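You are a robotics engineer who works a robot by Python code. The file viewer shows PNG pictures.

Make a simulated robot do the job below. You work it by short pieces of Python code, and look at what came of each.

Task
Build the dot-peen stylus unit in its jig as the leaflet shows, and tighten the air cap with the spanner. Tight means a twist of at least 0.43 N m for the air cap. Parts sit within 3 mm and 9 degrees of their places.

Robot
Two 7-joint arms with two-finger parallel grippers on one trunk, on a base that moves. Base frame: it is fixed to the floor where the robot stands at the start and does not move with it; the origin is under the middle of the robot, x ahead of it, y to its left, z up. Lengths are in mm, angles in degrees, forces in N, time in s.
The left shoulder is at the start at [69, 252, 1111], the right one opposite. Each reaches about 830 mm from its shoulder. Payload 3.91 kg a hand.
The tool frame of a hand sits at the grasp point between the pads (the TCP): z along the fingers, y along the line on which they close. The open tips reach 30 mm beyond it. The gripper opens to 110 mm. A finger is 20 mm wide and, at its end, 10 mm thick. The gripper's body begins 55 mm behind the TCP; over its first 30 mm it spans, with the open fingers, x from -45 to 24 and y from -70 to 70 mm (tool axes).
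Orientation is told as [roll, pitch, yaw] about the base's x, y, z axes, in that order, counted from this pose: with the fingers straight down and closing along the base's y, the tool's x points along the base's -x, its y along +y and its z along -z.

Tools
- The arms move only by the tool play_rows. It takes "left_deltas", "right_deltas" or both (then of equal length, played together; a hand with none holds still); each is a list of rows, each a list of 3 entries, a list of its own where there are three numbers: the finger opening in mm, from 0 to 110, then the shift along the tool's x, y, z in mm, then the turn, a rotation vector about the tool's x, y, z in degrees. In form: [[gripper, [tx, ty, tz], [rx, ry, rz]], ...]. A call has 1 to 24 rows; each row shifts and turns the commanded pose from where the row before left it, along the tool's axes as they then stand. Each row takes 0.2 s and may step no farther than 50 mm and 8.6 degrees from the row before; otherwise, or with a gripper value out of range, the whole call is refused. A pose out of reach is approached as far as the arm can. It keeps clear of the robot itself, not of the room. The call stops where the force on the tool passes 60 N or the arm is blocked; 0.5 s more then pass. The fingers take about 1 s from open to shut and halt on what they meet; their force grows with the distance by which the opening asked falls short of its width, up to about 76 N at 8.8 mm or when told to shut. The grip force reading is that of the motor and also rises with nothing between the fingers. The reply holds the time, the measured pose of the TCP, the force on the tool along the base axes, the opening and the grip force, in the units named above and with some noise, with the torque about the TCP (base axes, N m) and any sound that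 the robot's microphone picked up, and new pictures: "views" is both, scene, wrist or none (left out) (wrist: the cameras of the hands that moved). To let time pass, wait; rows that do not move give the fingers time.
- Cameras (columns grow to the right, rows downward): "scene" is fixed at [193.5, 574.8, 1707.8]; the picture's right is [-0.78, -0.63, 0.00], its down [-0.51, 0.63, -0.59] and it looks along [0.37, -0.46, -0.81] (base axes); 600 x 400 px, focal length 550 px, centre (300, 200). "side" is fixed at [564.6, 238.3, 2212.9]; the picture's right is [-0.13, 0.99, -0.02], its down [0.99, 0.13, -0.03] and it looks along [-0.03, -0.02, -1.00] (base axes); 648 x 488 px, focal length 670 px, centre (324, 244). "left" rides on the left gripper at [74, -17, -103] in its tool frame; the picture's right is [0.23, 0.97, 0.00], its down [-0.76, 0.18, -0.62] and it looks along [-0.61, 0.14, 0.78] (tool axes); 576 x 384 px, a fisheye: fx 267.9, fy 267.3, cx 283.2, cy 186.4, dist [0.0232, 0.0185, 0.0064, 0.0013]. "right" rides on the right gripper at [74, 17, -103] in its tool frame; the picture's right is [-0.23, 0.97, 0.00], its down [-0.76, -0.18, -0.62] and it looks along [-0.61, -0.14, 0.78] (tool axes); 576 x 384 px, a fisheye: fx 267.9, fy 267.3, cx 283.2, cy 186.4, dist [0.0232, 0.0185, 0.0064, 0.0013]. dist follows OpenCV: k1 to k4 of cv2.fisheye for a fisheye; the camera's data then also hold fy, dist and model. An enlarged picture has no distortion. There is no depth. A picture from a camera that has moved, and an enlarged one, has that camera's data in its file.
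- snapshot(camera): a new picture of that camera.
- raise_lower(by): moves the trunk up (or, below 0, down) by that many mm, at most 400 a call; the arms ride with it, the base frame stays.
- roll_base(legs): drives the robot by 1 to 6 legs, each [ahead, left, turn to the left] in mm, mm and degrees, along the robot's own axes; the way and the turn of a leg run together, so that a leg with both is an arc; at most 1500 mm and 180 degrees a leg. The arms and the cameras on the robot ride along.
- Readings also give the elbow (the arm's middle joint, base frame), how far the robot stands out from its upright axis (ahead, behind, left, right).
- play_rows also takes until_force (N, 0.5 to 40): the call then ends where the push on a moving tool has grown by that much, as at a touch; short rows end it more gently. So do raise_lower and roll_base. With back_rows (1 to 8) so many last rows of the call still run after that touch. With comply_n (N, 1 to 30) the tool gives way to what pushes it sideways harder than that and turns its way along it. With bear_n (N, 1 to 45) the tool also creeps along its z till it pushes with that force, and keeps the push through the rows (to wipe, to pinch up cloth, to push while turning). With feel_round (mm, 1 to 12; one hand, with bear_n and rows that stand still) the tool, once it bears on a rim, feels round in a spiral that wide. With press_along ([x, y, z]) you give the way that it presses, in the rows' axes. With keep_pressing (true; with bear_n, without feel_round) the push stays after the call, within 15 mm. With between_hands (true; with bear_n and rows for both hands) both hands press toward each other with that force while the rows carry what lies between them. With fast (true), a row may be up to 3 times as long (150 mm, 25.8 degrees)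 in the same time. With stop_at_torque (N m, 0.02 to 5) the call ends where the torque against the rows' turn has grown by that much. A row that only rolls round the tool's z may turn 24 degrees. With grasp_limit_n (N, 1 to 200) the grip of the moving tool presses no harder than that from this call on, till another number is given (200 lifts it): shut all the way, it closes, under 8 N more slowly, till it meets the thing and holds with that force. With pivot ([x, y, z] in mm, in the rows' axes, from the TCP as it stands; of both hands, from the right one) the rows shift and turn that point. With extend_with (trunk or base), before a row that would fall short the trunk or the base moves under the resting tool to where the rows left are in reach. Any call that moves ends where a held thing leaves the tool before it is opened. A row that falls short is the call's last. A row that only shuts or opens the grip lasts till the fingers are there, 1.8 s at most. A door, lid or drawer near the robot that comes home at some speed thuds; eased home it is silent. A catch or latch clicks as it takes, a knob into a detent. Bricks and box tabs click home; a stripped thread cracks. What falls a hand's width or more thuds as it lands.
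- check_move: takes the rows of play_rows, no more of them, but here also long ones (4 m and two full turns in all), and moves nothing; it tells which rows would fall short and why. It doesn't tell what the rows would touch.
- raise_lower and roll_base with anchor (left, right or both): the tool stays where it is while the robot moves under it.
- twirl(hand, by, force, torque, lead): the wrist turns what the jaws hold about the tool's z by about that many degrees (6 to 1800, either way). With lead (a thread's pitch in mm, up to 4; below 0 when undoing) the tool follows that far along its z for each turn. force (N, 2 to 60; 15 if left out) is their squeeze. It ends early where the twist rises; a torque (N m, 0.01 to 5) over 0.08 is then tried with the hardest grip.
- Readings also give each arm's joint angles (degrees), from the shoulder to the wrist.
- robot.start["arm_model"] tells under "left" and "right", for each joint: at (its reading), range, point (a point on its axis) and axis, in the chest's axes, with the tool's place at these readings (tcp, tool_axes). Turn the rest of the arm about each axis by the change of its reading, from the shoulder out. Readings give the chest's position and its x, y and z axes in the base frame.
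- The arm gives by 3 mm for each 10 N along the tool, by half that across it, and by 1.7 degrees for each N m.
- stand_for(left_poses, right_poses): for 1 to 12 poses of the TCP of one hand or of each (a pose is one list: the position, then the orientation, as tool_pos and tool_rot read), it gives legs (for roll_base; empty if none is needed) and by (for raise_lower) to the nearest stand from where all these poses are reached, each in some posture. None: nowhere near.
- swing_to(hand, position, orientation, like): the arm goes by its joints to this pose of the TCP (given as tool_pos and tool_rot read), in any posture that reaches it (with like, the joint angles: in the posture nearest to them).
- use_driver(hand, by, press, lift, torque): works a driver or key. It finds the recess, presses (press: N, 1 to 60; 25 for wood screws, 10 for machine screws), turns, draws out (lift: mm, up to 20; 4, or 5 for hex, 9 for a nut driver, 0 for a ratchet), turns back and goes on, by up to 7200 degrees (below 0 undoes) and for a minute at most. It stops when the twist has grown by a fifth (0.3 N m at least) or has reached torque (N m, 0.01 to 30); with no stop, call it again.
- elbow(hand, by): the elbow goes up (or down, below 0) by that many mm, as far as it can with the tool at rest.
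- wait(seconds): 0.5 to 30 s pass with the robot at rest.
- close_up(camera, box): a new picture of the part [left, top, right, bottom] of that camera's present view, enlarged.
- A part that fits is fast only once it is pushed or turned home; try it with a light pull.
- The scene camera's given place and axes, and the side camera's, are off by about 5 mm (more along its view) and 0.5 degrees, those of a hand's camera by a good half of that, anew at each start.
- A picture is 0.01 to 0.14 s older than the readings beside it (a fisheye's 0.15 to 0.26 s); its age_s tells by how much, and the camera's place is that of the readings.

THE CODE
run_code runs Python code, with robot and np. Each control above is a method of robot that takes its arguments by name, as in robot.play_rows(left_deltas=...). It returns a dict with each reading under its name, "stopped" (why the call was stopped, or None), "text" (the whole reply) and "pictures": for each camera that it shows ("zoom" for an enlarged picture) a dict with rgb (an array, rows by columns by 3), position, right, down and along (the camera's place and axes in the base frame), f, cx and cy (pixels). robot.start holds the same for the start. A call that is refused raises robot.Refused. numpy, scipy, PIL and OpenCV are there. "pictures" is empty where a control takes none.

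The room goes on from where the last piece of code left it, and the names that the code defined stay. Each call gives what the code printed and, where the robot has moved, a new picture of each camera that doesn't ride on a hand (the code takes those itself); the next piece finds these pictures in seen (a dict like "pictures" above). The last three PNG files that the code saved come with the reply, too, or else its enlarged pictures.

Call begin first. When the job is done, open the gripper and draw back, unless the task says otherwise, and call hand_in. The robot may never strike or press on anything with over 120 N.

Request:
begin()

```text
The code runs in /workdir/runs/start0.
clock: 0.0
left_tool_pos: [352.6, 343.0, 1138.9]
left_tool_rot: [0.0, -0.1, 0.2]
left_wrist_force: [0.1, -0.2, 0.0]
left_moment: [0.0, 0.05, 0.01]
left_opening: 110.1
left_gripper_force: 0.1
left_joint angles: [20.5, 117.6, 36.9, 121.0, 127.3, -96.5, 44.5]
left_elbow: [118.4, 537.8, 1275.5]
right_tool_pos: [364.5, 21.1, 1217.8]
right_tool_rot: [-0.1, -0.2, -0.1]
right_wrist_force: [-0.6, 0.5, 0.0]
right_moment: [0.0, -0.04, -0.01]
right_opening: 110.1
right_gripper_force: 0.0
right_joint angles: [144.4, 4.7, -65.0, 88.5, -62.7, 115.2, -84.3]
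right_elbow: [363.3, -254.1, 1264.2]
trunk travel left (down, up): [-375.0, 139.0]
robot x, y, heading: [-1.0, -2.3, 0.2]
stands out: [443.0, 300.0, 618.0, 321.0]
chest position: [51.9, 0.9, 1120.7]
chest axes: [[0.8749, 0.0, -0.4843], [0.0, 1.0, 0.0], [0.4843, 0.0, 0.8749]]
at 0 s; pictures: scene, side
```

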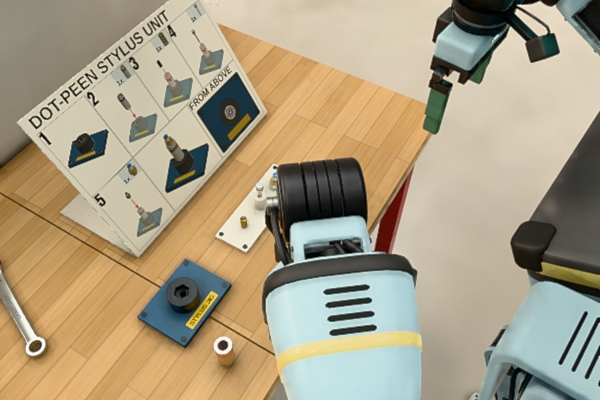

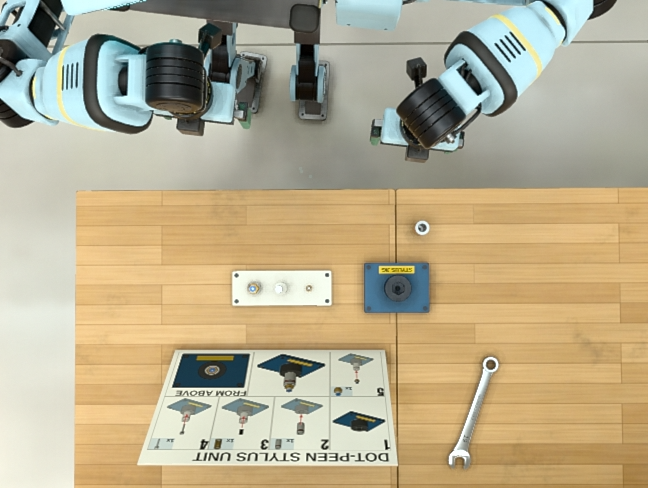

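```python
import numpy as np, cv2
from PIL import Image
print(robot.start.keys())
for k,v in robot.start.items():
    if k not in ('pictures','text'): print(k,v)
def save(p,name):
    Image.fromarray(np.asarray(p['rgb']).astype(np.uint8)).save(name)
r=robot.close_up(camera='scene',box=[10,0,280,260]); save(r['pictures']['zoom'],'a.png'); print(r['text']); print(r['pictures']['zoom']['rgb'].shape)
r=robot.close_up(camera='side',box=[130,340,410,475]); 
Image.fromarray(np.asarray(r['pictures']['zoom']['rgb'])[::-1,::-1].copy()).save('b.png')
r=robot.close_up(camera='side',box=[220,200,450,330]); save(r['pictures']['zoom'],'c.png')
```

```text
dict_keys(['stopped', 'text', 'clock', 'left_tool_pos', 'left_tool_rot', 'left_wrist_force', 'left_moment', 'left_opening', 'left_gripper_force', 'left_joint angles', 'left_elbow', 'right_tool_pos', 'right_tool_rot', 'right_wrist_force', 'right_moment', 'right_opening', 'right_gripper_force', 'right_joint angles', 'right_elbow', 'trunk travel left (down, up)', 'robot x, y, heading', 'stands out', 'chest position', 'chest axes', 'pictures', 'arm_model'])
stopped None
clock 0.0
left_tool_pos [352.6, 343.0, 1138.9]
left_tool_rot [0.0, -0.1, 0.2]
left_wrist_force [0.1, -0.2, 0.0]
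left_moment [0.0, 0.05, 0.01]
left_opening 110.1
left_gripper_force 0.1
left_joint angles [20.5, 117.6, 36.9, 121.0, 127.3, -96.5, 44.5]
left_elbow [118.4, 537.8, 1275.5]
right_tool_pos [364.5, 21.1, 1217.8]
right_tool_rot [-0.1, -0.2, -0.1]
right_wrist_force [-0.6, 0.5, 0.0]
right_moment [0.0, -0.04, -0.01]
right_opening 110.1
right_gripper_force 0.0
right_joint angles [144.4, 4.7, -65.0, 88.5, -62.7, 115.2, -84.3]
right_elbow [363.3, -254.1, 1264.2]
trunk travel left (down, up) [-375.0, 139.0]
robot x, y, heading [-1.0, -2.3, 0.2]
stands out [443.0, 300.0, 618.0, 321.0]
chest position [51.9, 0.9, 1120.7]
chest axes [[0.8749, 0.0, -0.4843], [0.0, 1.0, 0.0], [0.4843, 0.0, 0.8749]]
arm_model {'left': {'at': [20.45, 117.6, 36.95, 120.99, 127.34, -96.5, 44.5], 'range': [[-66.0, 170.0], [-23.0, 147.0], [-147.0, 147.0], [2.0, 144.0], [-164.0, 164.0], [-115.0, 115.0], [-172.0, 172.0]], 'point': [[20.0, 182.0, 0.0], [20.0, 252.0, 0.0], [3.8, 340.5, 43.3], [-17.0, 538.6, 167.8], [43.1, 488.8, 234.6], [161.3, 343.6, 327.3], [188.0, 343.6, 279.3]], 'axis': [[0.0, -1.0, 0.0], [0.937, 0.0, 0.3495], [0.1619, -0.8862, -0.4341], [0.8107, 0.3703, -0.4535], [-0.5657, 0.695, -0.4438], [-0.6117, -0.7146, -0.3394], [-0.4854, 0.0003, 0.8743]], 'slides': [False, False, False, False, False, False, False], 'tcp': [253.5, 343.5, 161.2], 'tool_axes': [[-0.8743, -0.002, -0.4854], [-0.0016, 1.0, -0.0013], [0.4854, -0.0003, -0.8743]]}, 'right': {'at': [144.35, 4.73, -64.95, 88.53, -62.68, 115.16, -84.28], 'range': [[-66.0, 170.0], [-23.0, 147.0], [-147.0, 147.0], [2.0, 144.0], [-164.0, 164.0], [-115.0, 115.0], [-172.0, 172.0]], 'point': [[20.0, -182.0, 0.0], [20.0, -252.0, 0.0], [78.0, -260.2, 80.9], [204.3, -252.3, 278.7], [193.9, -167.0, 335.0], [134.2, 21.1, 403.6], [160.9, 21.1, 355.5]], 'axis':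 [[0.0, -1.0, 0.0], [0.8126, 0.0, -0.5828], [0.5808, -0.0824, 0.8098], [-0.7565, -0.4219, 0.4997], [-0.2855, 0.9005, 0.3281], [-0.8699, -0.0999, -0.483], [0.4854, 0.0003, -0.8743]], 'slides': [False, False, False, False, False, False, False], 'tcp': [226.4, 21.2, 237.4], 'tool_axes': [[-0.8743, -0.0003, -0.4854], [-0.0004, 1.0, 0.0001], [0.4854, 0.0003, -0.8743]]}}
1.54 times; it has an f, cx and cy of its own
(400, 600, 3)
at 0 s; pictures: a.png, b.png, c.png
```

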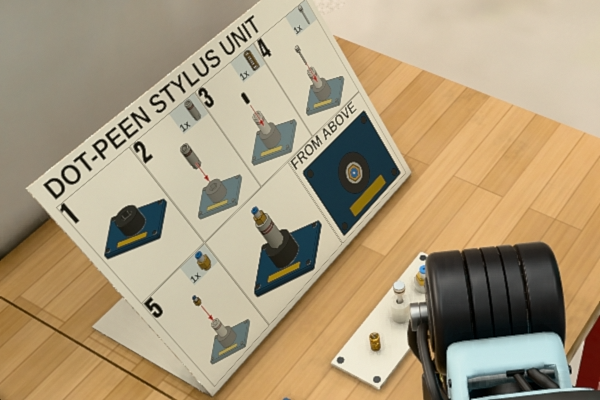

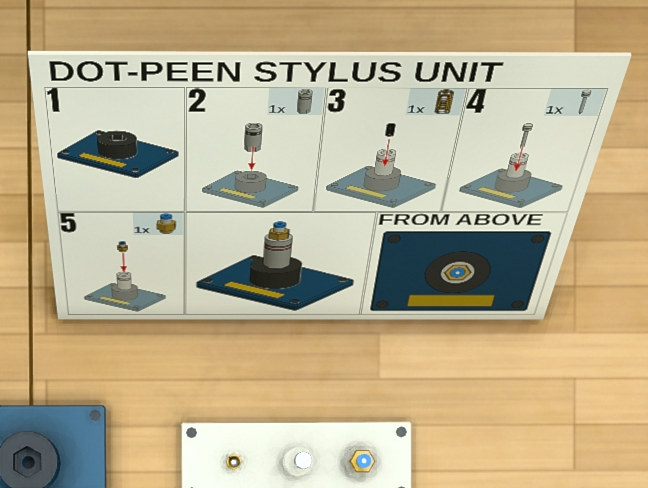

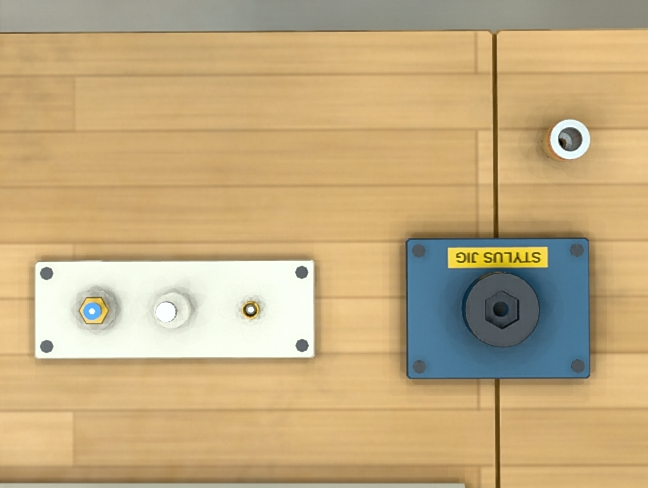

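```python
def cu(cam,box,flip=False):
    r=robot.close_up(camera=cam,box=box); p=r['pictures']['zoom']
    a=np.asarray(p['rgb']).astype(np.uint8)
    return (a[::-1,::-1].copy() if flip else a),p
ims=[cu('side',b,True)[0] for b in ([265,390,335,455],[205,390,275,455],[145,390,215,455],[325,345,395,410],[255,345,335,400],[165,345,260,400])]
print([i.shape for i in ims])
Image.fromarray(np.hstack(ims[:3])).save('a.png')
Image.fromarray(np.hstack(ims[3:])).save('b.png')
ims=[cu('scene',b)[0] for b in ([95,55,175,145],[150,0,230,110],[145,120,225,200])]
Image.fromarray(np.hstack(ims)).save('c.png')
```

```text
[(488, 648, 3), (488, 648, 3), (488, 648, 3), (488, 648, 3), (488, 648, 3), (488, 648, 3)]
at 0 s; pictures: a.png, b.png, c.png
```

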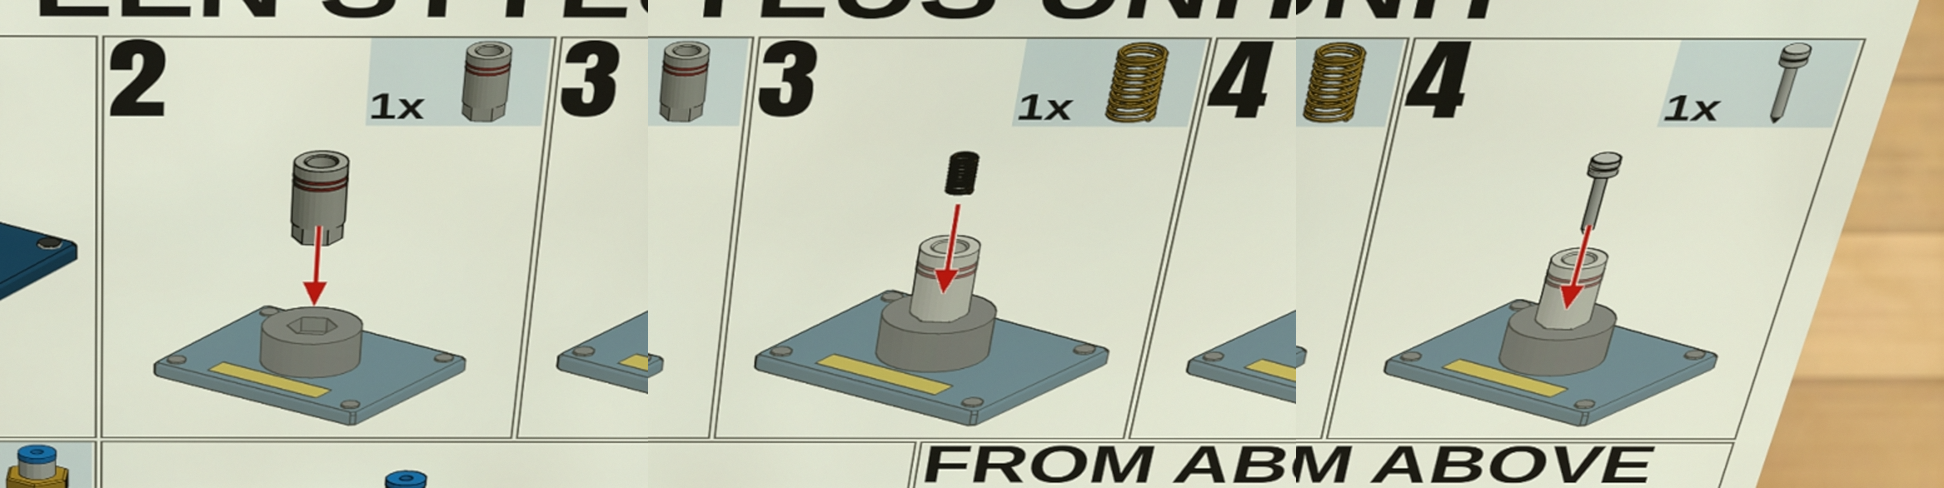

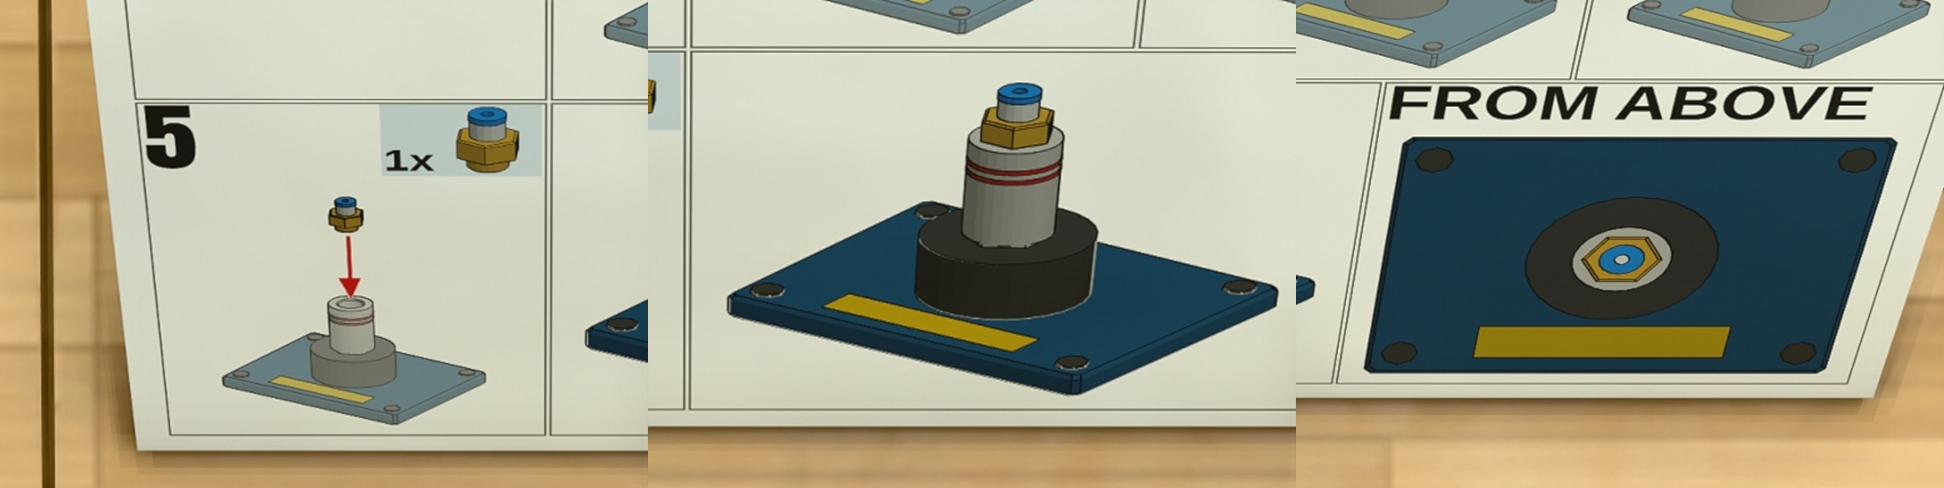

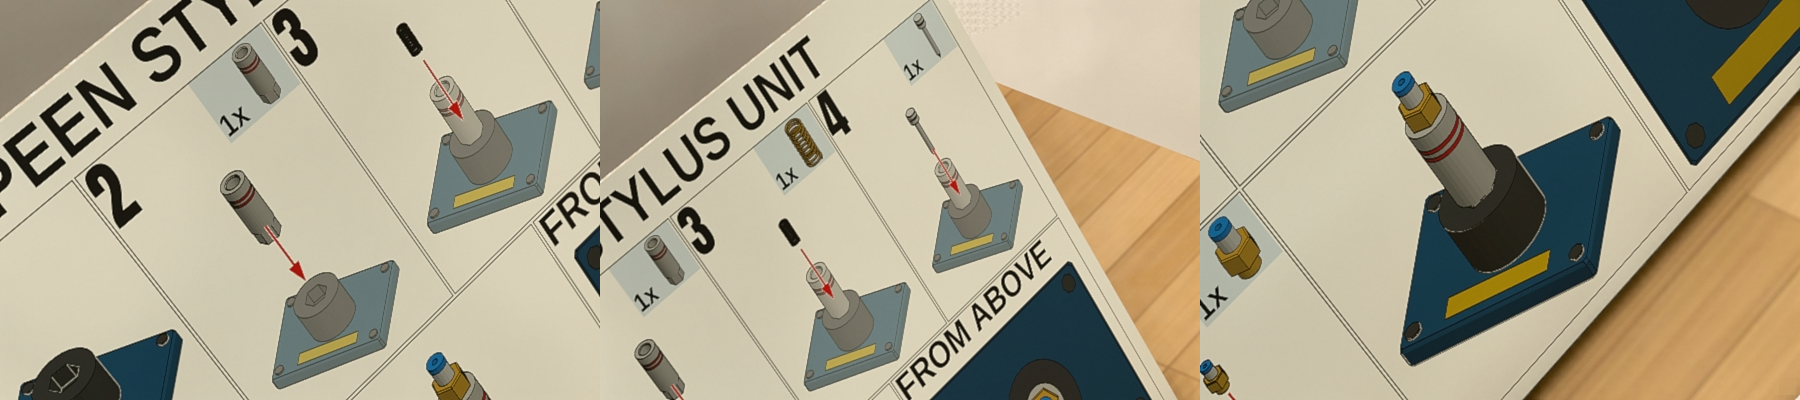

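```python
A=[cu('scene',b) for b in ([195,325,255,375],[135,255,235,350],[210,160,300,255])]
Image.fromarray(np.hstack([a[0] for a in A])).save('a.png')
B=[cu('side',b) for b in ([400,210,445,245],[360,258,435,318],[228,262,335,312])]
Image.fromarray(np.hstack([a[0] for a in B])).save('b.png')
C=[cu('side',b) for b in ([420,350,530,475],[440,435,485,475],[470,350,515,385])]
Image.fromarray(np.hstack([a[0] for a in C])).save('c.png')
for a in A+B+C: print({k:v for k,v in a[1].items() if k!='rgb'})
```

```text
{'position': array([ 193.5,  574.8, 1707.8]), 'right': array([-0.7803, -0.6254,  0.    ]), 'down': array([-0.5053,  0.6304, -0.5893]), 'along': array([ 0.3685, -0.4598, -0.8079]), 'f': 4396.0, 'cx': 900.0, 'cy': -1000.0, 'age_s': 0.033}
{'position': array([ 193.5,  574.8, 1707.8]), 'right': array([-0.7803, -0.6254,  0.    ]), 'down': array([-0.5053,  0.6304, -0.5893]), 'along': array([ 0.3685, -0.4598, -0.8079]), 'f': 2313.7, 'cx': 784.2, 'cy': -231.6, 'age_s': 0.033}
{'position': array([ 193.5,  574.8, 1707.8]), 'right': array([-0.7803, -0.6254,  0.    ]), 'down': array([-0.5053,  0.6304, -0.5893]), 'along': array([ 0.3685, -0.4598, -0.8079]), 'f': 2313.7, 'cx': 489.5, 'cy': 168.4, 'age_s': 0.033}
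{'position': array([ 564.6,  238.3, 2212.9]), 'right': array([-0.1261,  0.9919, -0.0178]), 'down': array([ 0.9917,  0.1255, -0.0292]), 'along': array([-0.0268, -0.0214, -0.9994]), 'f': 9347.1, 'cx': -1049.4, 'cy': 474.1, 'age_s': 0.031}
{'position': array([ 564.6,  238.3, 2212.9]), 'right': array([-0.1261,  0.9919, -0.0178]), 'down': array([ 0.9917,  0.1255, -0.0292]), 'along': array([-0.0268, -0.0214, -0.9994]), 'f': 5452.5, 'cx': -273.8, 'cy': -113.9, 'age_s': 0.031}
{'position': array([ 564.6,  238.3, 2212.9]), 'right': array([-0.1261,  0.9919, -0.0178]), 'down': array([ 0.9917,  0.1255, -0.0292]), 'along': array([-0.0268, -0.0214, -0.9994]), 'f': 4059.9, 'cx': 581.4, 'cy': -16.4, 'age_s': 0.031}
{'position': array([ 564.6,  238.3, 2212.9]), 'right': array([-0.1261,  0.9919, -0.0178]), 'down': array([ 0.9917,  0.1255, -0.0292]), 'along': array([-0.0268, -0.0214, -0.9994]), 'f': 2617.2, 'cx': -265.5, 'cy': -413.8, 'age_s': 0.031}
{'position': array([ 564.6,  238.3, 2212.9]), 'right': array([-0.1261,  0.9919, -0.0178]), 'down': array([ 0.9917,  0.1255, -0.0292]), 'along': array([-0.0268, -0.0214, -0.9994]), 'f': 8178.7, 'cx': -1365.7, 'cy': -2330.2, 'age_s': 0.031}
{'position': array([ 564.6,  238.3, 2212.9]), 'right': array([-0.1261,  0.9919, -0.0178]), 'down': array([ 0.9917,  0.1255, -0.0292]), 'along': array([-0.0268, -0.0214, -0.9994]), 'f': 9347.1, 'cx': -2025.4, 'cy': -1477.9, 'age_s': 0.031}
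at 0 s; pictures: a.png, b.png, c.png
```

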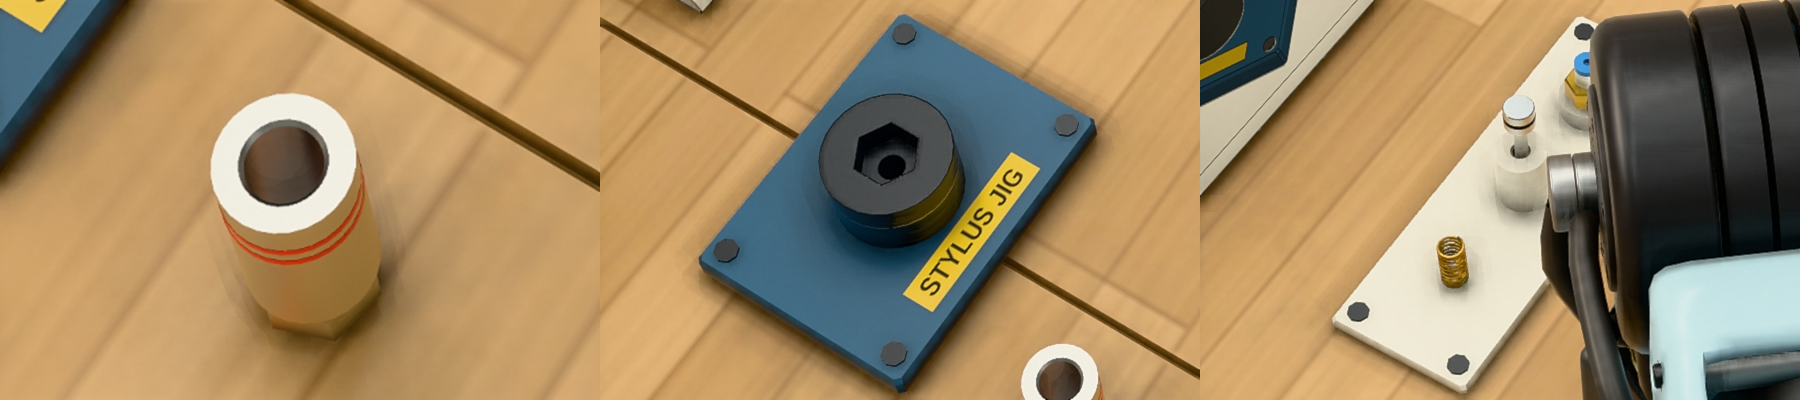

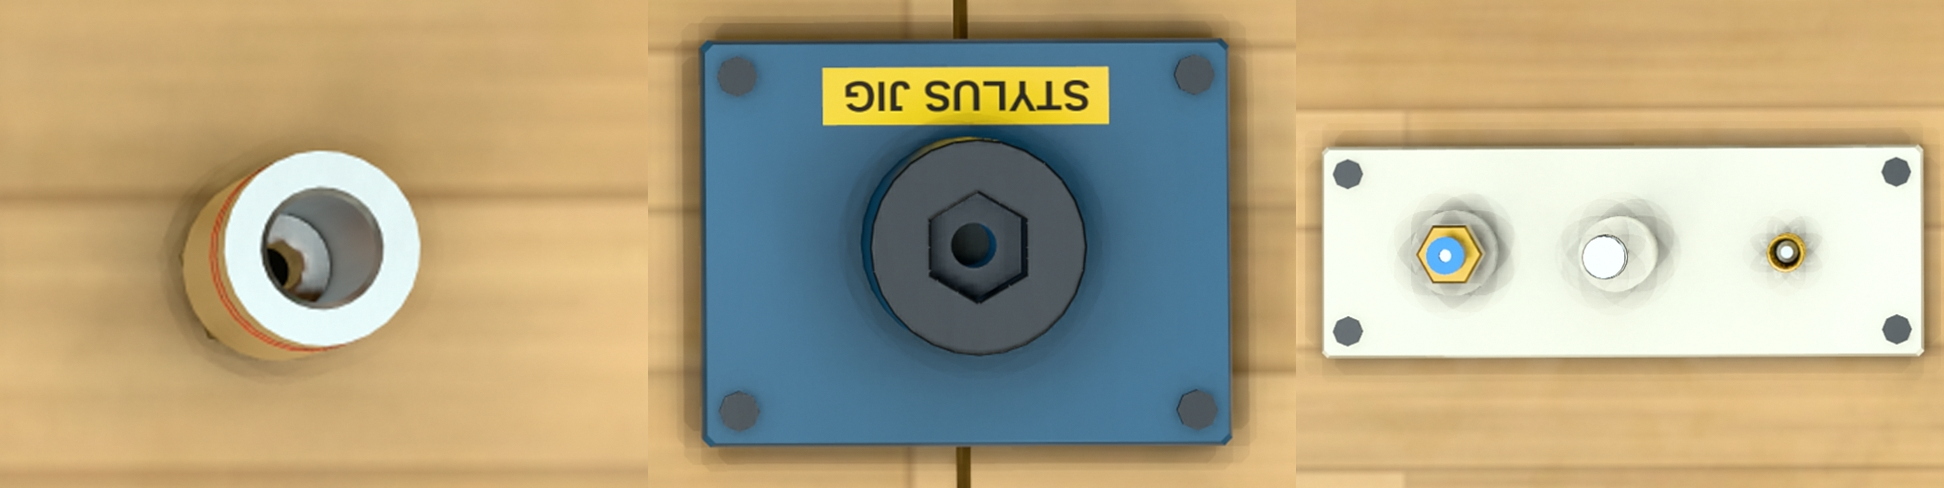

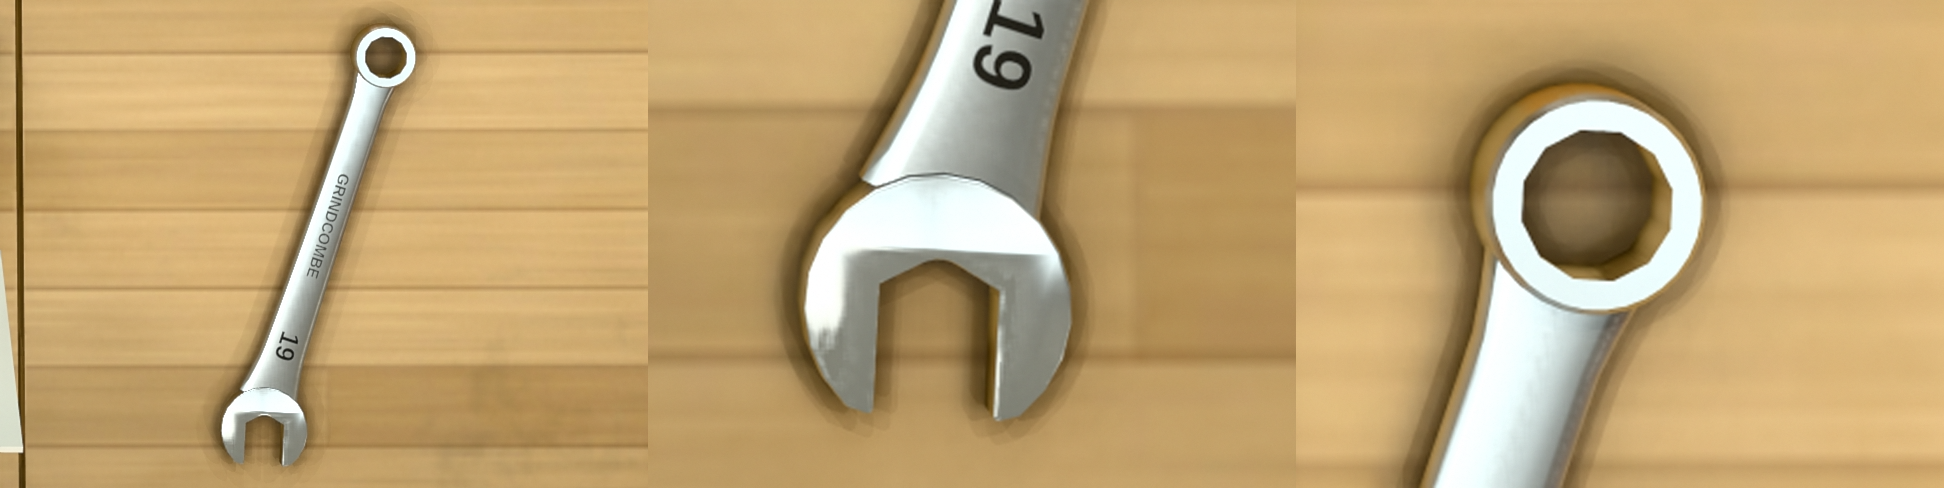

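```python
from scipy.spatial.transform import Rotation as Rot
np.set_printoptions(precision=2,suppress=True,linewidth=160)
def ray(p,u,v):
    if 'dist' in p and p['dist'] is not None:
        K=np.array([[p['f'],0,p['cx']],[0,p.get('fy',p['f']),p['cy']],[0,0,1.]])
        x,y=cv2.fisheye.undistortPoints(np.array([[[u,v]]],float),K,np.array(p['dist'],float))[0,0]
    else:
        x=(u-p['cx'])/p['f']; y=(v-p['cy'])/p['f']
    d=np.array(p['right'])*x+np.array(p['down'])*y+np.array(p['along'])
    return np.array(p['position'],float),d/np.linalg.norm(d)
def proj(p,X):
    X=np.atleast_2d(np.array(X,float))-np.array(p['position'])
    c=np.stack([X@p['right'],X@p['down'],X@p['along']],1)
    if 'dist' in p and p['dist'] is not None:
        K=np.array([[p['f'],0,p['cx']],[0,p.get('fy',p['f']),p['cy']],[0,0,1.]])
        return cv2.fisheye.distortPoints((c[:,:2]/c[:,2:])[None].copy(),K,np.array(p['dist'],float))[0]
    return c[:,:2]/c[:,2:]*p['f']+[p['cx'],p['cy']]
def tri(*obs):
    M=np.zeros((3,3));b=np.zeros(3);rs=[]
    for p,u,v in obs:
        o,d=ray(p,u,v); P=np.eye(3)-np.outer(d,d); M+=P;b+=P@o; rs.append((o,P))
    X=np.linalg.solve(M,b)
    return X,np.array([np.linalg.norm(P@(X-o)) for o,P in rs])
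def atz(p,u,v,z):
    o,d=ray(p,u,v); return o+d*(z-o[2])/d[2]
for s,t in [((304,34),(91,411)),((466,125),(89,76)),((126,250),(548,409)),((293,353),(546,74)),((286,154),(331,247))]:
    print('jig',tri((A[1][1],*s),(B[1][1],*t)))
print('housing top',tri((A[0][1],284,163),(B[0][1],322,248)))
print('spring top',tri((A[2][1],252,246),(B[2][1],490,253)))
print('stylus top',tri((A[2][1],319,107),(B[2][1],308,257)))
print('cap top',tri((A[2][1],386,63),(B[2][1],149,256)))
print('tray bolts',tri((A[2][1],158,311),(B[2][1],600,329)),tri((A[2][1],258,364),(B[2][1],600,171)))
S=robot.start['pictures']
print('ring',tri((S['scene'],36,346),(S['side'],491,364)))
print('leaflet top',tri((S['scene'],17,122),(S['side'],398,465)),'bottom',tri((S['scene'],138,257),(S['side'],386,350)))
print('table corner',tri((S['scene'],437,108),(S['side'],76,191)))
r=robot.snapshot(camera='left'); print(r.keys()); save(r['pictures']['left'],'a.png'); print({k:v for k,v in r['pictures']['left'].items() if k!='rgb'})
r=robot.snapshot(camera='right'); save(r['pictures']['right'],'b.png')
```

```text
jig (array([649.34, 319.93, 856.47]), array([5.59, 5.59]))
jig (array([567.02, 308.73, 856.54]), array([5.28, 5.28]))
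jig (array([634.21, 432.33, 856.17]), array([5.65, 5.65]))
jig (array([551.97, 421.29, 856.33]), array([5.31, 5.31]))
jig (array([600.58, 370.9 , 885.59]), array([5.34, 5.34]))
housing top (array([477.01, 400.16, 905.44]), array([4.72, 4.72]))
spring top (array([623.79, 194.84, 876.39]), array([5.05, 5.05]))
stylus top (array([631.24, 138.54, 912.2 ]), array([5.33, 5.33]))
cap top (array([639.27,  84.84, 884.24]), array([5.81, 5.81]))
tray bolts (array([645.62, 234.27, 851.15]), array([5.64, 5.64])) (array([593.16, 227.35, 851.49]), array([5.41, 5.41]))
ring (array([727.34, 577.  , 857.39]), array([5.69, 5.69]))
leaflet top (array([ 878.33,  384.19, 1115.19]), array([5.93, 5.93])) bottom (array([727.32, 364.37, 853.44]), array([4.94, 4.94]))
table corner (array([ 494.39, -298.02,  859.29]), array([12.12, 12.12]))
dict_keys(['stopped', 'text', 'taken', 'pictures'])
{'position': array([ 277. ,  327.1, 1242. ]), 'right': array([-0.23,  0.97, -0.  ]), 'down': array([0.76, 0.18, 0.62]), 'along': array([ 0.61,  0.14, -0.78]), 'f': 267.9, 'cx': 283.2, 'cy': 186.4, 'fy': 267.3, 'dist': array([0.02, 0.02, 0.01, 0.  ]), 'model': 'fisheye', 'age_s': 0.158}
at 0 s; pictures: a.png, b.png
```

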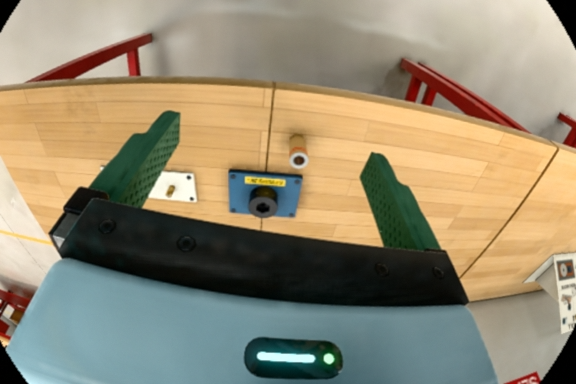

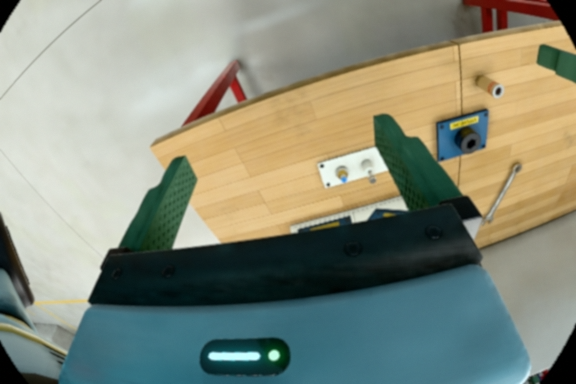

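```python
R0=np.diag([-1.,1,-1])
def Rof(rpy): return Rot.from_euler('xyz',rpy,degrees=True).as_matrix()@R0
def rpyof(R): return Rot.from_matrix(R@R0).as_euler('xyz',degrees=True)
last=dict(robot.start)
grip={'left':110.,'right':110.}
def upd(r):
    global last
    if 'left_tool_pos' in r: last=r
    return r
def pose(h='left',r=None):
    r=r or last
    return np.array(r[h+'_tool_pos'],float),Rof(r[h+'_tool_rot'])
def show(h='left',r=None):
    r=r or last
    print('t',r['clock'],'pos',r[h+'_tool_pos'],'rot',r[h+'_tool_rot'],'F',r[h+'_wrist_force'],'M',r[h+'_moment'],'open',r[h+'_opening'],'gf',r[h+'_gripper_force'],'stop',r['stopped'])
def mkrows(p0,Ra,p1,Rb,g,step=30,astep=6):
    rv=Rot.from_matrix(Ra.T@Rb).as_rotvec()
    n=int(max(1,np.ceil(np.linalg.norm(p1-p0)/step),np.ceil(np.degrees(np.linalg.norm(rv))/astep)))
    rows=[];R=Ra
    for i in range(n):
        rows.append([float(g),(R.T@((p1-p0)/n)).tolist(),(np.degrees(rv)/n).tolist()])
        R=R@Rot.from_rotvec(rv/n).as_matrix()
    return rows
def play(rows,h='left',**kw):
    r=upd(robot.play_rows(**{h+'_deltas':rows},**kw)); grip[h]=rows[-1][0]
    return r
def goto(p=None,rpy=None,g=None,h='left',step=30,astep=6,v=True,**kw):
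    p0,Ra=pose(h)
    p1=p0 if p is None else np.array(p,float)
    Rb=Ra if rpy is None else Rof(rpy)
    rows=mkrows(p0,Ra,p1,Rb,grip[h] if g is None else g,step,astep)
    for i in range(0,len(rows),24):
        r=play(rows[i:i+24],h,**kw)
        if r['stopped']: break
    if v: show(h)
    return r
def chk(p,rpy,h='left'):
    p0,Ra=pose(h)
    rows=mkrows(p0,Ra,np.array(p,float),Rof(rpy),grip[h],1e3,360)
    return robot.check_move(**{h+'_deltas':rows})['text']
print(chk([600,371,1000],[0,0,7.5]))
print(chk([600,371,900],[0,0,7.5]))
print(chk([600,371,950],[0,0,90]))
print(chk([600,371,950],[0,0,-90]))
print(chk([630,100,900],[0,0,7.5]))
print(chk([830,555,880],[0,0,0]))
r=goto([540,371,1030],[0,0,7.5],views='wrist')
print(r['text'])
save(r['pictures']['left'],'a.png')
```

```text
every row is in reach
every row is in reach
every row is in reach
every row is in reach
left hand would fall short: row 1 (row 1: joint 2 at its end (1 is at the shoulder); short by 122.0 mm and 2.0 degrees; another posture of the arm reaches the last pose; with extend_with the robot looks for a place from which the rows are in reach)
left hand would fall short: row 1 (row 1: joint 2 at its end (1 is at the shoulder); short by 205.0 mm and 0.0 degrees; no clear posture reaches the last pose from here; it does with the base 300.0 mm ahead and 0.0 to the left; with extend_with the robot looks for a place from which the rows are in reach)
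t 2.1 pos [538.7, 371.3, 1029.5] rot [0.0, 0.0, 7.3] F [-1.1, -0.3, -0.6] M [-0.02, -0.01, 0.01] open 110.1 gf 0.1 stop None
clock: 2.1
left_tool_pos: [538.7, 371.3, 1029.5]
left_tool_rot: [0.0, 0.0, 7.3]
left_wrist_force: [-1.1, -0.3, -0.6]
left_moment: [-0.02, -0.01, 0.01]
left_opening: 110.1
left_gripper_force: 0.1
left_joint angles: [-13.7, 134.7, 36.3, 89.7, 122.1, -76.5, 32.4]
left_elbow: [256.3, 474.2, 1277.0]
right_tool_pos: [364.5, 21.1, 1217.9]
right_tool_rot: [-0.1, -0.2, -0.1]
right_wrist_force: [0.8, -0.2, -0.7]
right_moment: [0.0, 0.03, -0.01]
right_opening: 110.1
right_gripper_force: 0.1
right_joint angles: [144.4, 4.7, -65.0, 88.5, -62.7, 115.2, -84.3]
right_elbow: [363.3, -254.1, 1264.2]
left joints allow a turn about the tool's z of: [210.0, -150.0]
trunk travel left (down, up): [-375.0, 139.0]
robot x, y, heading: [-1.0, -2.3, 0.2]
stands out: [588.0, 300.0, 556.0, 322.0]
chest position: [51.9, 0.9, 1120.7]
chest axes: [[0.8749, 0.0001, -0.4843], [0.0, 1.0, 0.0], [0.4843, 0.0, 0.8749]]
at 2 s; pictures: scene, side, a.png
```

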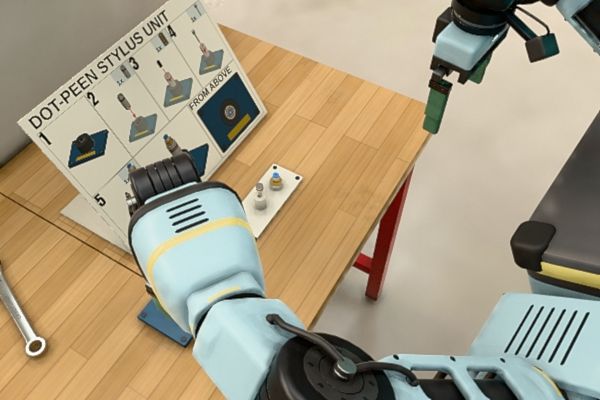

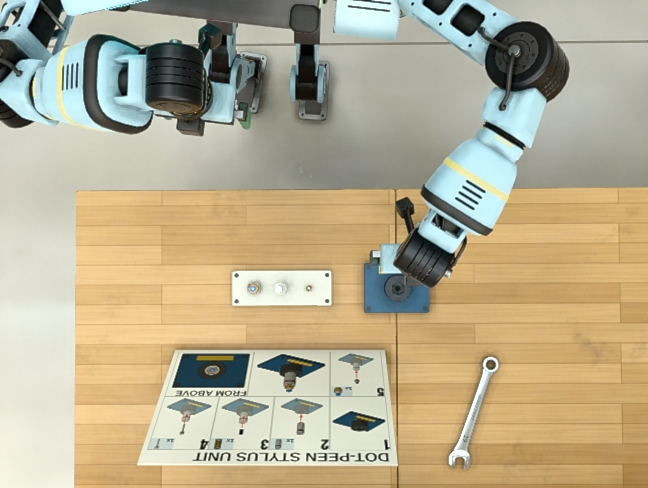

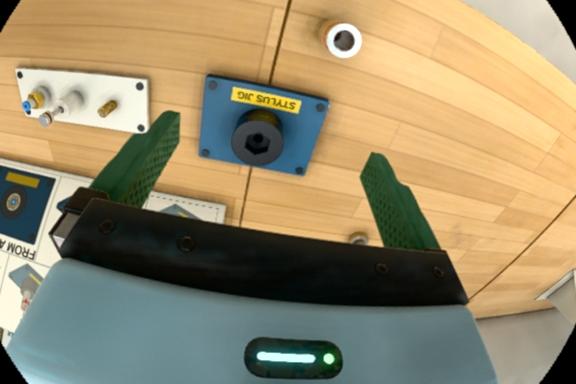

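```python
for i in range(4):
    r=upd(robot.wait(seconds=0.5)); show()
    p=robot.snapshot(camera='left')['pictures']['left']
    P,R=pose()
    print(R.T@(p['position']-P), np.round(R.T@p['right'],4).tolist(), np.round(R.T@p['along'],4).tolist(), p['position'].tolist())
z=robot.close_up(camera='left',box=[190,60,340,190]); print(z['text']); q=z['pictures']['zoom']; print({k:(np.array(v).tolist()) for k,v in q.items() if k!='rgb'}); save(q,'a.png')
z=robot.close_up(camera='left',box=[305,10,375,70]); q=z['pictures']['zoom']; save(q,'b.png')
z=robot.close_up(camera='left',box=[10,55,160,145]); q=z['pictures']['zoom']; save(q,'c.png')
```

```text
t 2.6 pos [538.6, 371.4, 1029.5] rot [0.1, -0.1, 7.3] F [0.0, -0.2, 0.0] M [-0.04, 0.01, -0.03] open 110.1 gf 0.1 stop None
[  72.78  -16.08 -103.16] [0.2274, 0.9738, -0.0008] [-0.6067, 0.1424, 0.782] [468.3, 346.0, 1132.5]
t 3.1 pos [538.5, 371.4, 1029.6] rot [0.1, -0.1, 7.3] F [0.0, -0.2, 0.6] M [0.02, 0.04, -0.02] open 110.1 gf 0.0 stop None
[  72.78  -16.08 -103.16] [0.2274, 0.9738, -0.0008] [-0.6067, 0.1423, 0.7821] [468.2, 346.0, 1132.6]
t 3.6 pos [538.5, 371.4, 1029.6] rot [0.1, -0.1, 7.3] F [-0.2, -0.9, -0.6] M [0.0, 0.0, 0.0] open 110.1 gf 0.0 stop None
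[  72.78  -16.08 -103.16] [0.2274, 0.9738, -0.0007] [-0.6067, 0.1423, 0.7821] [468.2, 346.0, 1132.6]
t 4.1 pos [538.5, 371.4, 1029.6] rot [0.1, -0.1, 7.3] F [0.1, 0.3, -0.4] M [0.01, -0.01, 0.05] open 110.1 gf 0.1 stop None
[  72.78  -16.08 -103.06] [0.2274, 0.9738, -0.0008] [-0.6067, 0.1423, 0.7821] [468.2, 346.0, 1132.5]
3.47 times; it has an f, cx and cy of its own
{'position': [468.2, 346.0, 1132.5], 'right': [-0.3493, 0.937, 0.0021], 'down': [0.732, 0.2715, 0.6248], 'along': [0.5849, 0.2198, -0.7808], 'f': 928.7, 'cx': 361.2, 'cy': 527.1, 'age_s': 0.169}
at 4 s; pictures: scene, side, a.png, b.png, c.png
```

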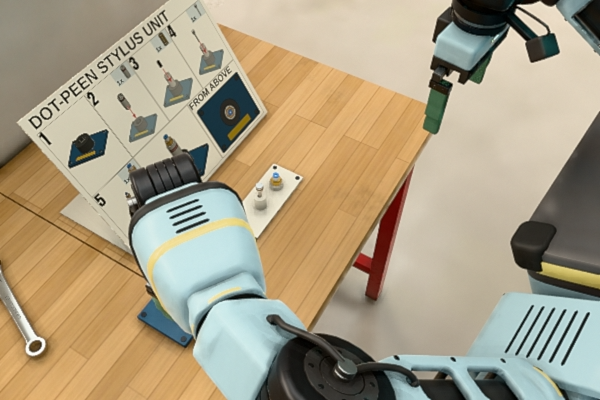

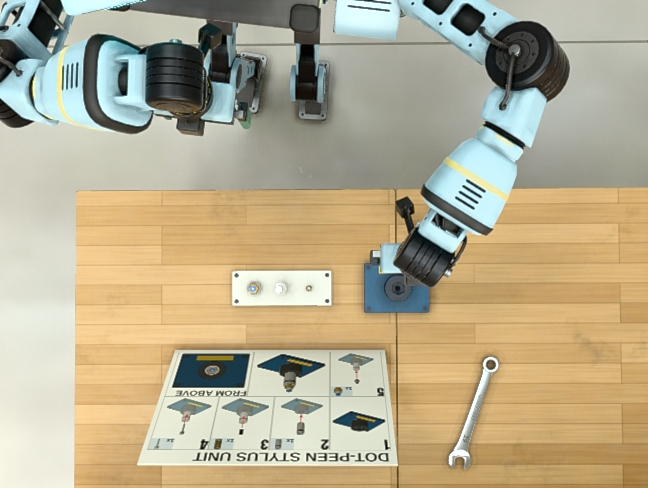

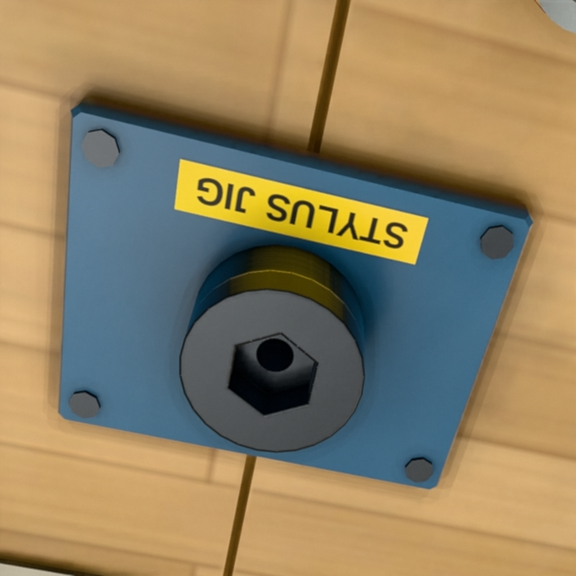

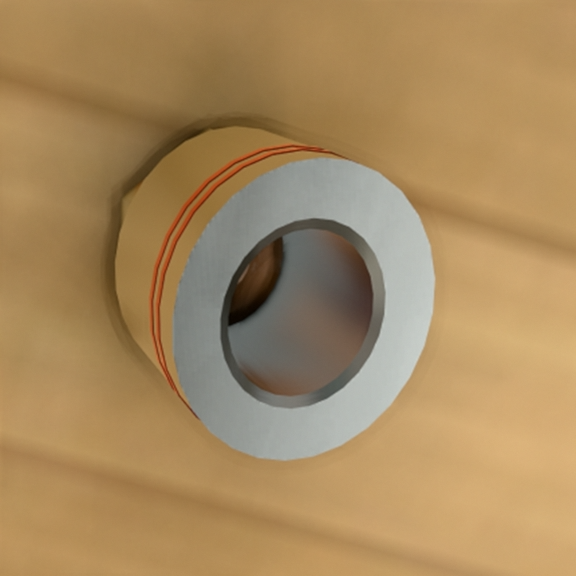

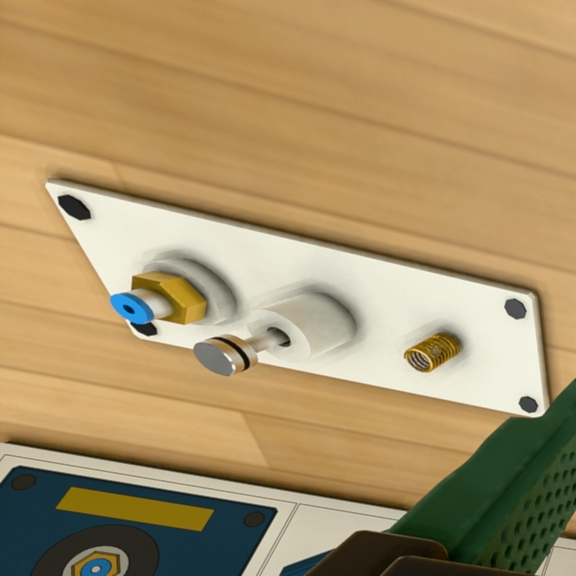

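```python
def snap(h='left'):
    p=robot.snapshot(camera=h)['pictures'][h]; p['tool']=pose(h); p['hand']=h; return p
def zoomat(X,half,p=None,h='left',fix=None):
    p=p or snap(h)
    pp=fix(p) if fix else p
    u,v=proj(pp,X)[0]
    H,W=p['rgb'].shape[:2]
    box=[max(0,u-half),max(0,v-half),min(W,u+half),min(H,v+half)]
    q=robot.close_up(camera=h,box=[float(b) for b in box])['pictures']['zoom']
    q['tool']=pose(h); q['hand']=h
    return q
def label_corners(q):
    im=np.asarray(q['rgb']).astype(np.uint8)
    hsv=cv2.cvtColor(im,cv2.COLOR_RGB2HSV)
    m=((hsv[...,0]>20)&(hsv[...,0]<34)&(hsv[...,1]>150)&(hsv[...,2]>150)).astype(np.uint8)
    cs,_=cv2.findContours(m,cv2.RETR_EXTERNAL,cv2.CHAIN_APPROX_NONE)
    c=max(cs,key=cv2.contourArea); hull=cv2.convexHull(c)
    for e in np.linspace(1,30,60):
        ap=cv2.approxPolyDP(hull,e,True)
        if len(ap)==4: break
    ap=ap[:,0].astype(float)
    # refine with subpixel edges on red channel
    from scipy.ndimage import map_coordinates
    ch=im[...,0].astype(float); lines=[]; cen=ap.mean(0)
    for i in range(4):
        a,b=ap[i],ap[(i+1)%4]; d=(b-a)/np.linalg.norm(b-a); n=np.array([-d[1],d[0]])
        if n@(a-cen)<0:n=-n
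        pts=[]
        for t in np.linspace(.12,.88,25):
            o=a+(b-a)*t; s=np.linspace(-4,4,33)
            val=map_coordinates(ch,[o[1]+n[1]*s,o[0]+n[0]*s],order=1)
            mid=(val[:4].mean()+val[-4:].mean())/2
            k=np.where((val[:-1]>=mid)&(val[1:]<mid))[0]
            if len(k):
                k=k[-1]; pts.append(o+n*(s[k]+(val[k]-mid)/(val[k]-val[k+1])*.25))
        pts=np.array(pts,np.float32); l=cv2.fitLine(pts,cv2.DIST_HUBER,0,.01,.01).ravel(); lines.append(l)
    out=[]
    for i in range(4):
        l1,l2=lines[i-1],lines[i]
        t=np.linalg.solve(np.array([l1[:2],-l2[:2]]).T,l2[2:]-l1[2:]); out.append(l1[2:]+t[0]*l1[:2])
    return np.array(out,float)+0.5
LAB=np.array([567.,366,856])
cal=[]
def calview():
    upd(robot.wait(seconds=0.5))
    p=snap()
    d=np.linalg.norm(p['position']-LAB)
    q=zoomat(LAB+[15,0,0],268*75/d,p); q['fish']=p
    cal.append(q); return q
calview()
for P,o in [([600,371,1000],[0,0,7.5]),([600,371,960],[0,0,7.5]),([590,371,980],[0,0,50]),([580,371,980],[0,0,95]),([590,371,980],[0,0,-40]),([570,371,980],[0,0,-85])]:
    r=goto(P,o); print(r['left_joint angles'])
    calview()
def sheet(ims,n=4,w=480):
    ims=[cv2.resize(np.asarray(i).astype(np.uint8),(w,int(w*i.shape[0]/i.shape[1])),interpolation=cv2.INTER_AREA) for i in ims]
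    H=max(i.shape[0] for i in ims)
    ims=[np.pad(i,((0,H-i.shape[0]),(0,0),(0,0))) for i in ims]
    while len(ims)%n: ims.append(np.zeros_like(ims[0]))
    return Image.fromarray(np.vstack([np.hstack(ims[i:i+n]) for i in range(0,len(ims),n)]))
ims=[]
for q in cal:
    im=np.asarray(q['rgb']).astype(np.uint8).copy()
    try:
        q['c']=label_corners(q)
        for c in q['c']: cv2.circle(im,tuple(int(x) for x in c),5,(255,0,0),1)
    except Exception as e: print(e)
    ims.append(im)
sheet(ims).save('a.png')
```

```text
t 5.7 pos [599.5, 371.3, 999.3] rot [0.1, 0.0, 7.3] F [0.4, -0.5, 0.1] M [0.01, 0.0, 0.06] open 110.1 gf 0.0 stop None
[-27.8, 139.9, 45.2, 73.3, 120.5, -78.1, 27.4]
t 6.9 pos [601.4, 370.3, 961.5] rot [-0.2, 0.3, 7.9] F [0.5, -0.3, -0.2] M [0.01, -0.03, -0.02] open 110.1 gf 0.0 stop None
[-31.5, 139.8, 44.4, 74.0, 119.7, -73.9, 28.3]
t 9.4 pos [590.2, 371.8, 979.9] rot [-0.2, 0.1, 49.9] F [-0.1, -0.8, 0.6] M [0.0, 0.02, 0.01] open 110.1 gf 0.1 stop None
[-28.5, 138.4, 43.2, 77.3, 119.8, -74.3, 71.3]
t 12.0 pos [580.1, 370.5, 979.2] rot [0.2, -0.3, 95.4] F [0.3, -0.8, 0.1] M [0.0, 0.03, 0.03] open 110.1 gf 0.1 stop None
[-25.1, 138.5, 39.5, 80.5, 121.1, -72.8, 117.6]
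t 17.4 pos [589.7, 372.0, 979.3] rot [0.0, 0.0, -40.2] F [0.0, -0.4, 0.0] M [0.0, 0.01, 0.03] open 110.1 gf 0.0 stop None
[-34.8, 134.3, 56.1, 77.5, 110.9, -80.6, -15.6]
t 19.8 pos [568.1, 370.4, 979.9] rot [0.3, 0.1, -85.4] F [0.0, 0.2, 0.5] M [0.02, -0.04, 0.01] open 110.1 gf 0.1 stop None
[-34.3, 130.5, 58.3, 83.8, 108.0, -81.5, -57.1]
at 20 s; pictures: scene, side, a.png
```

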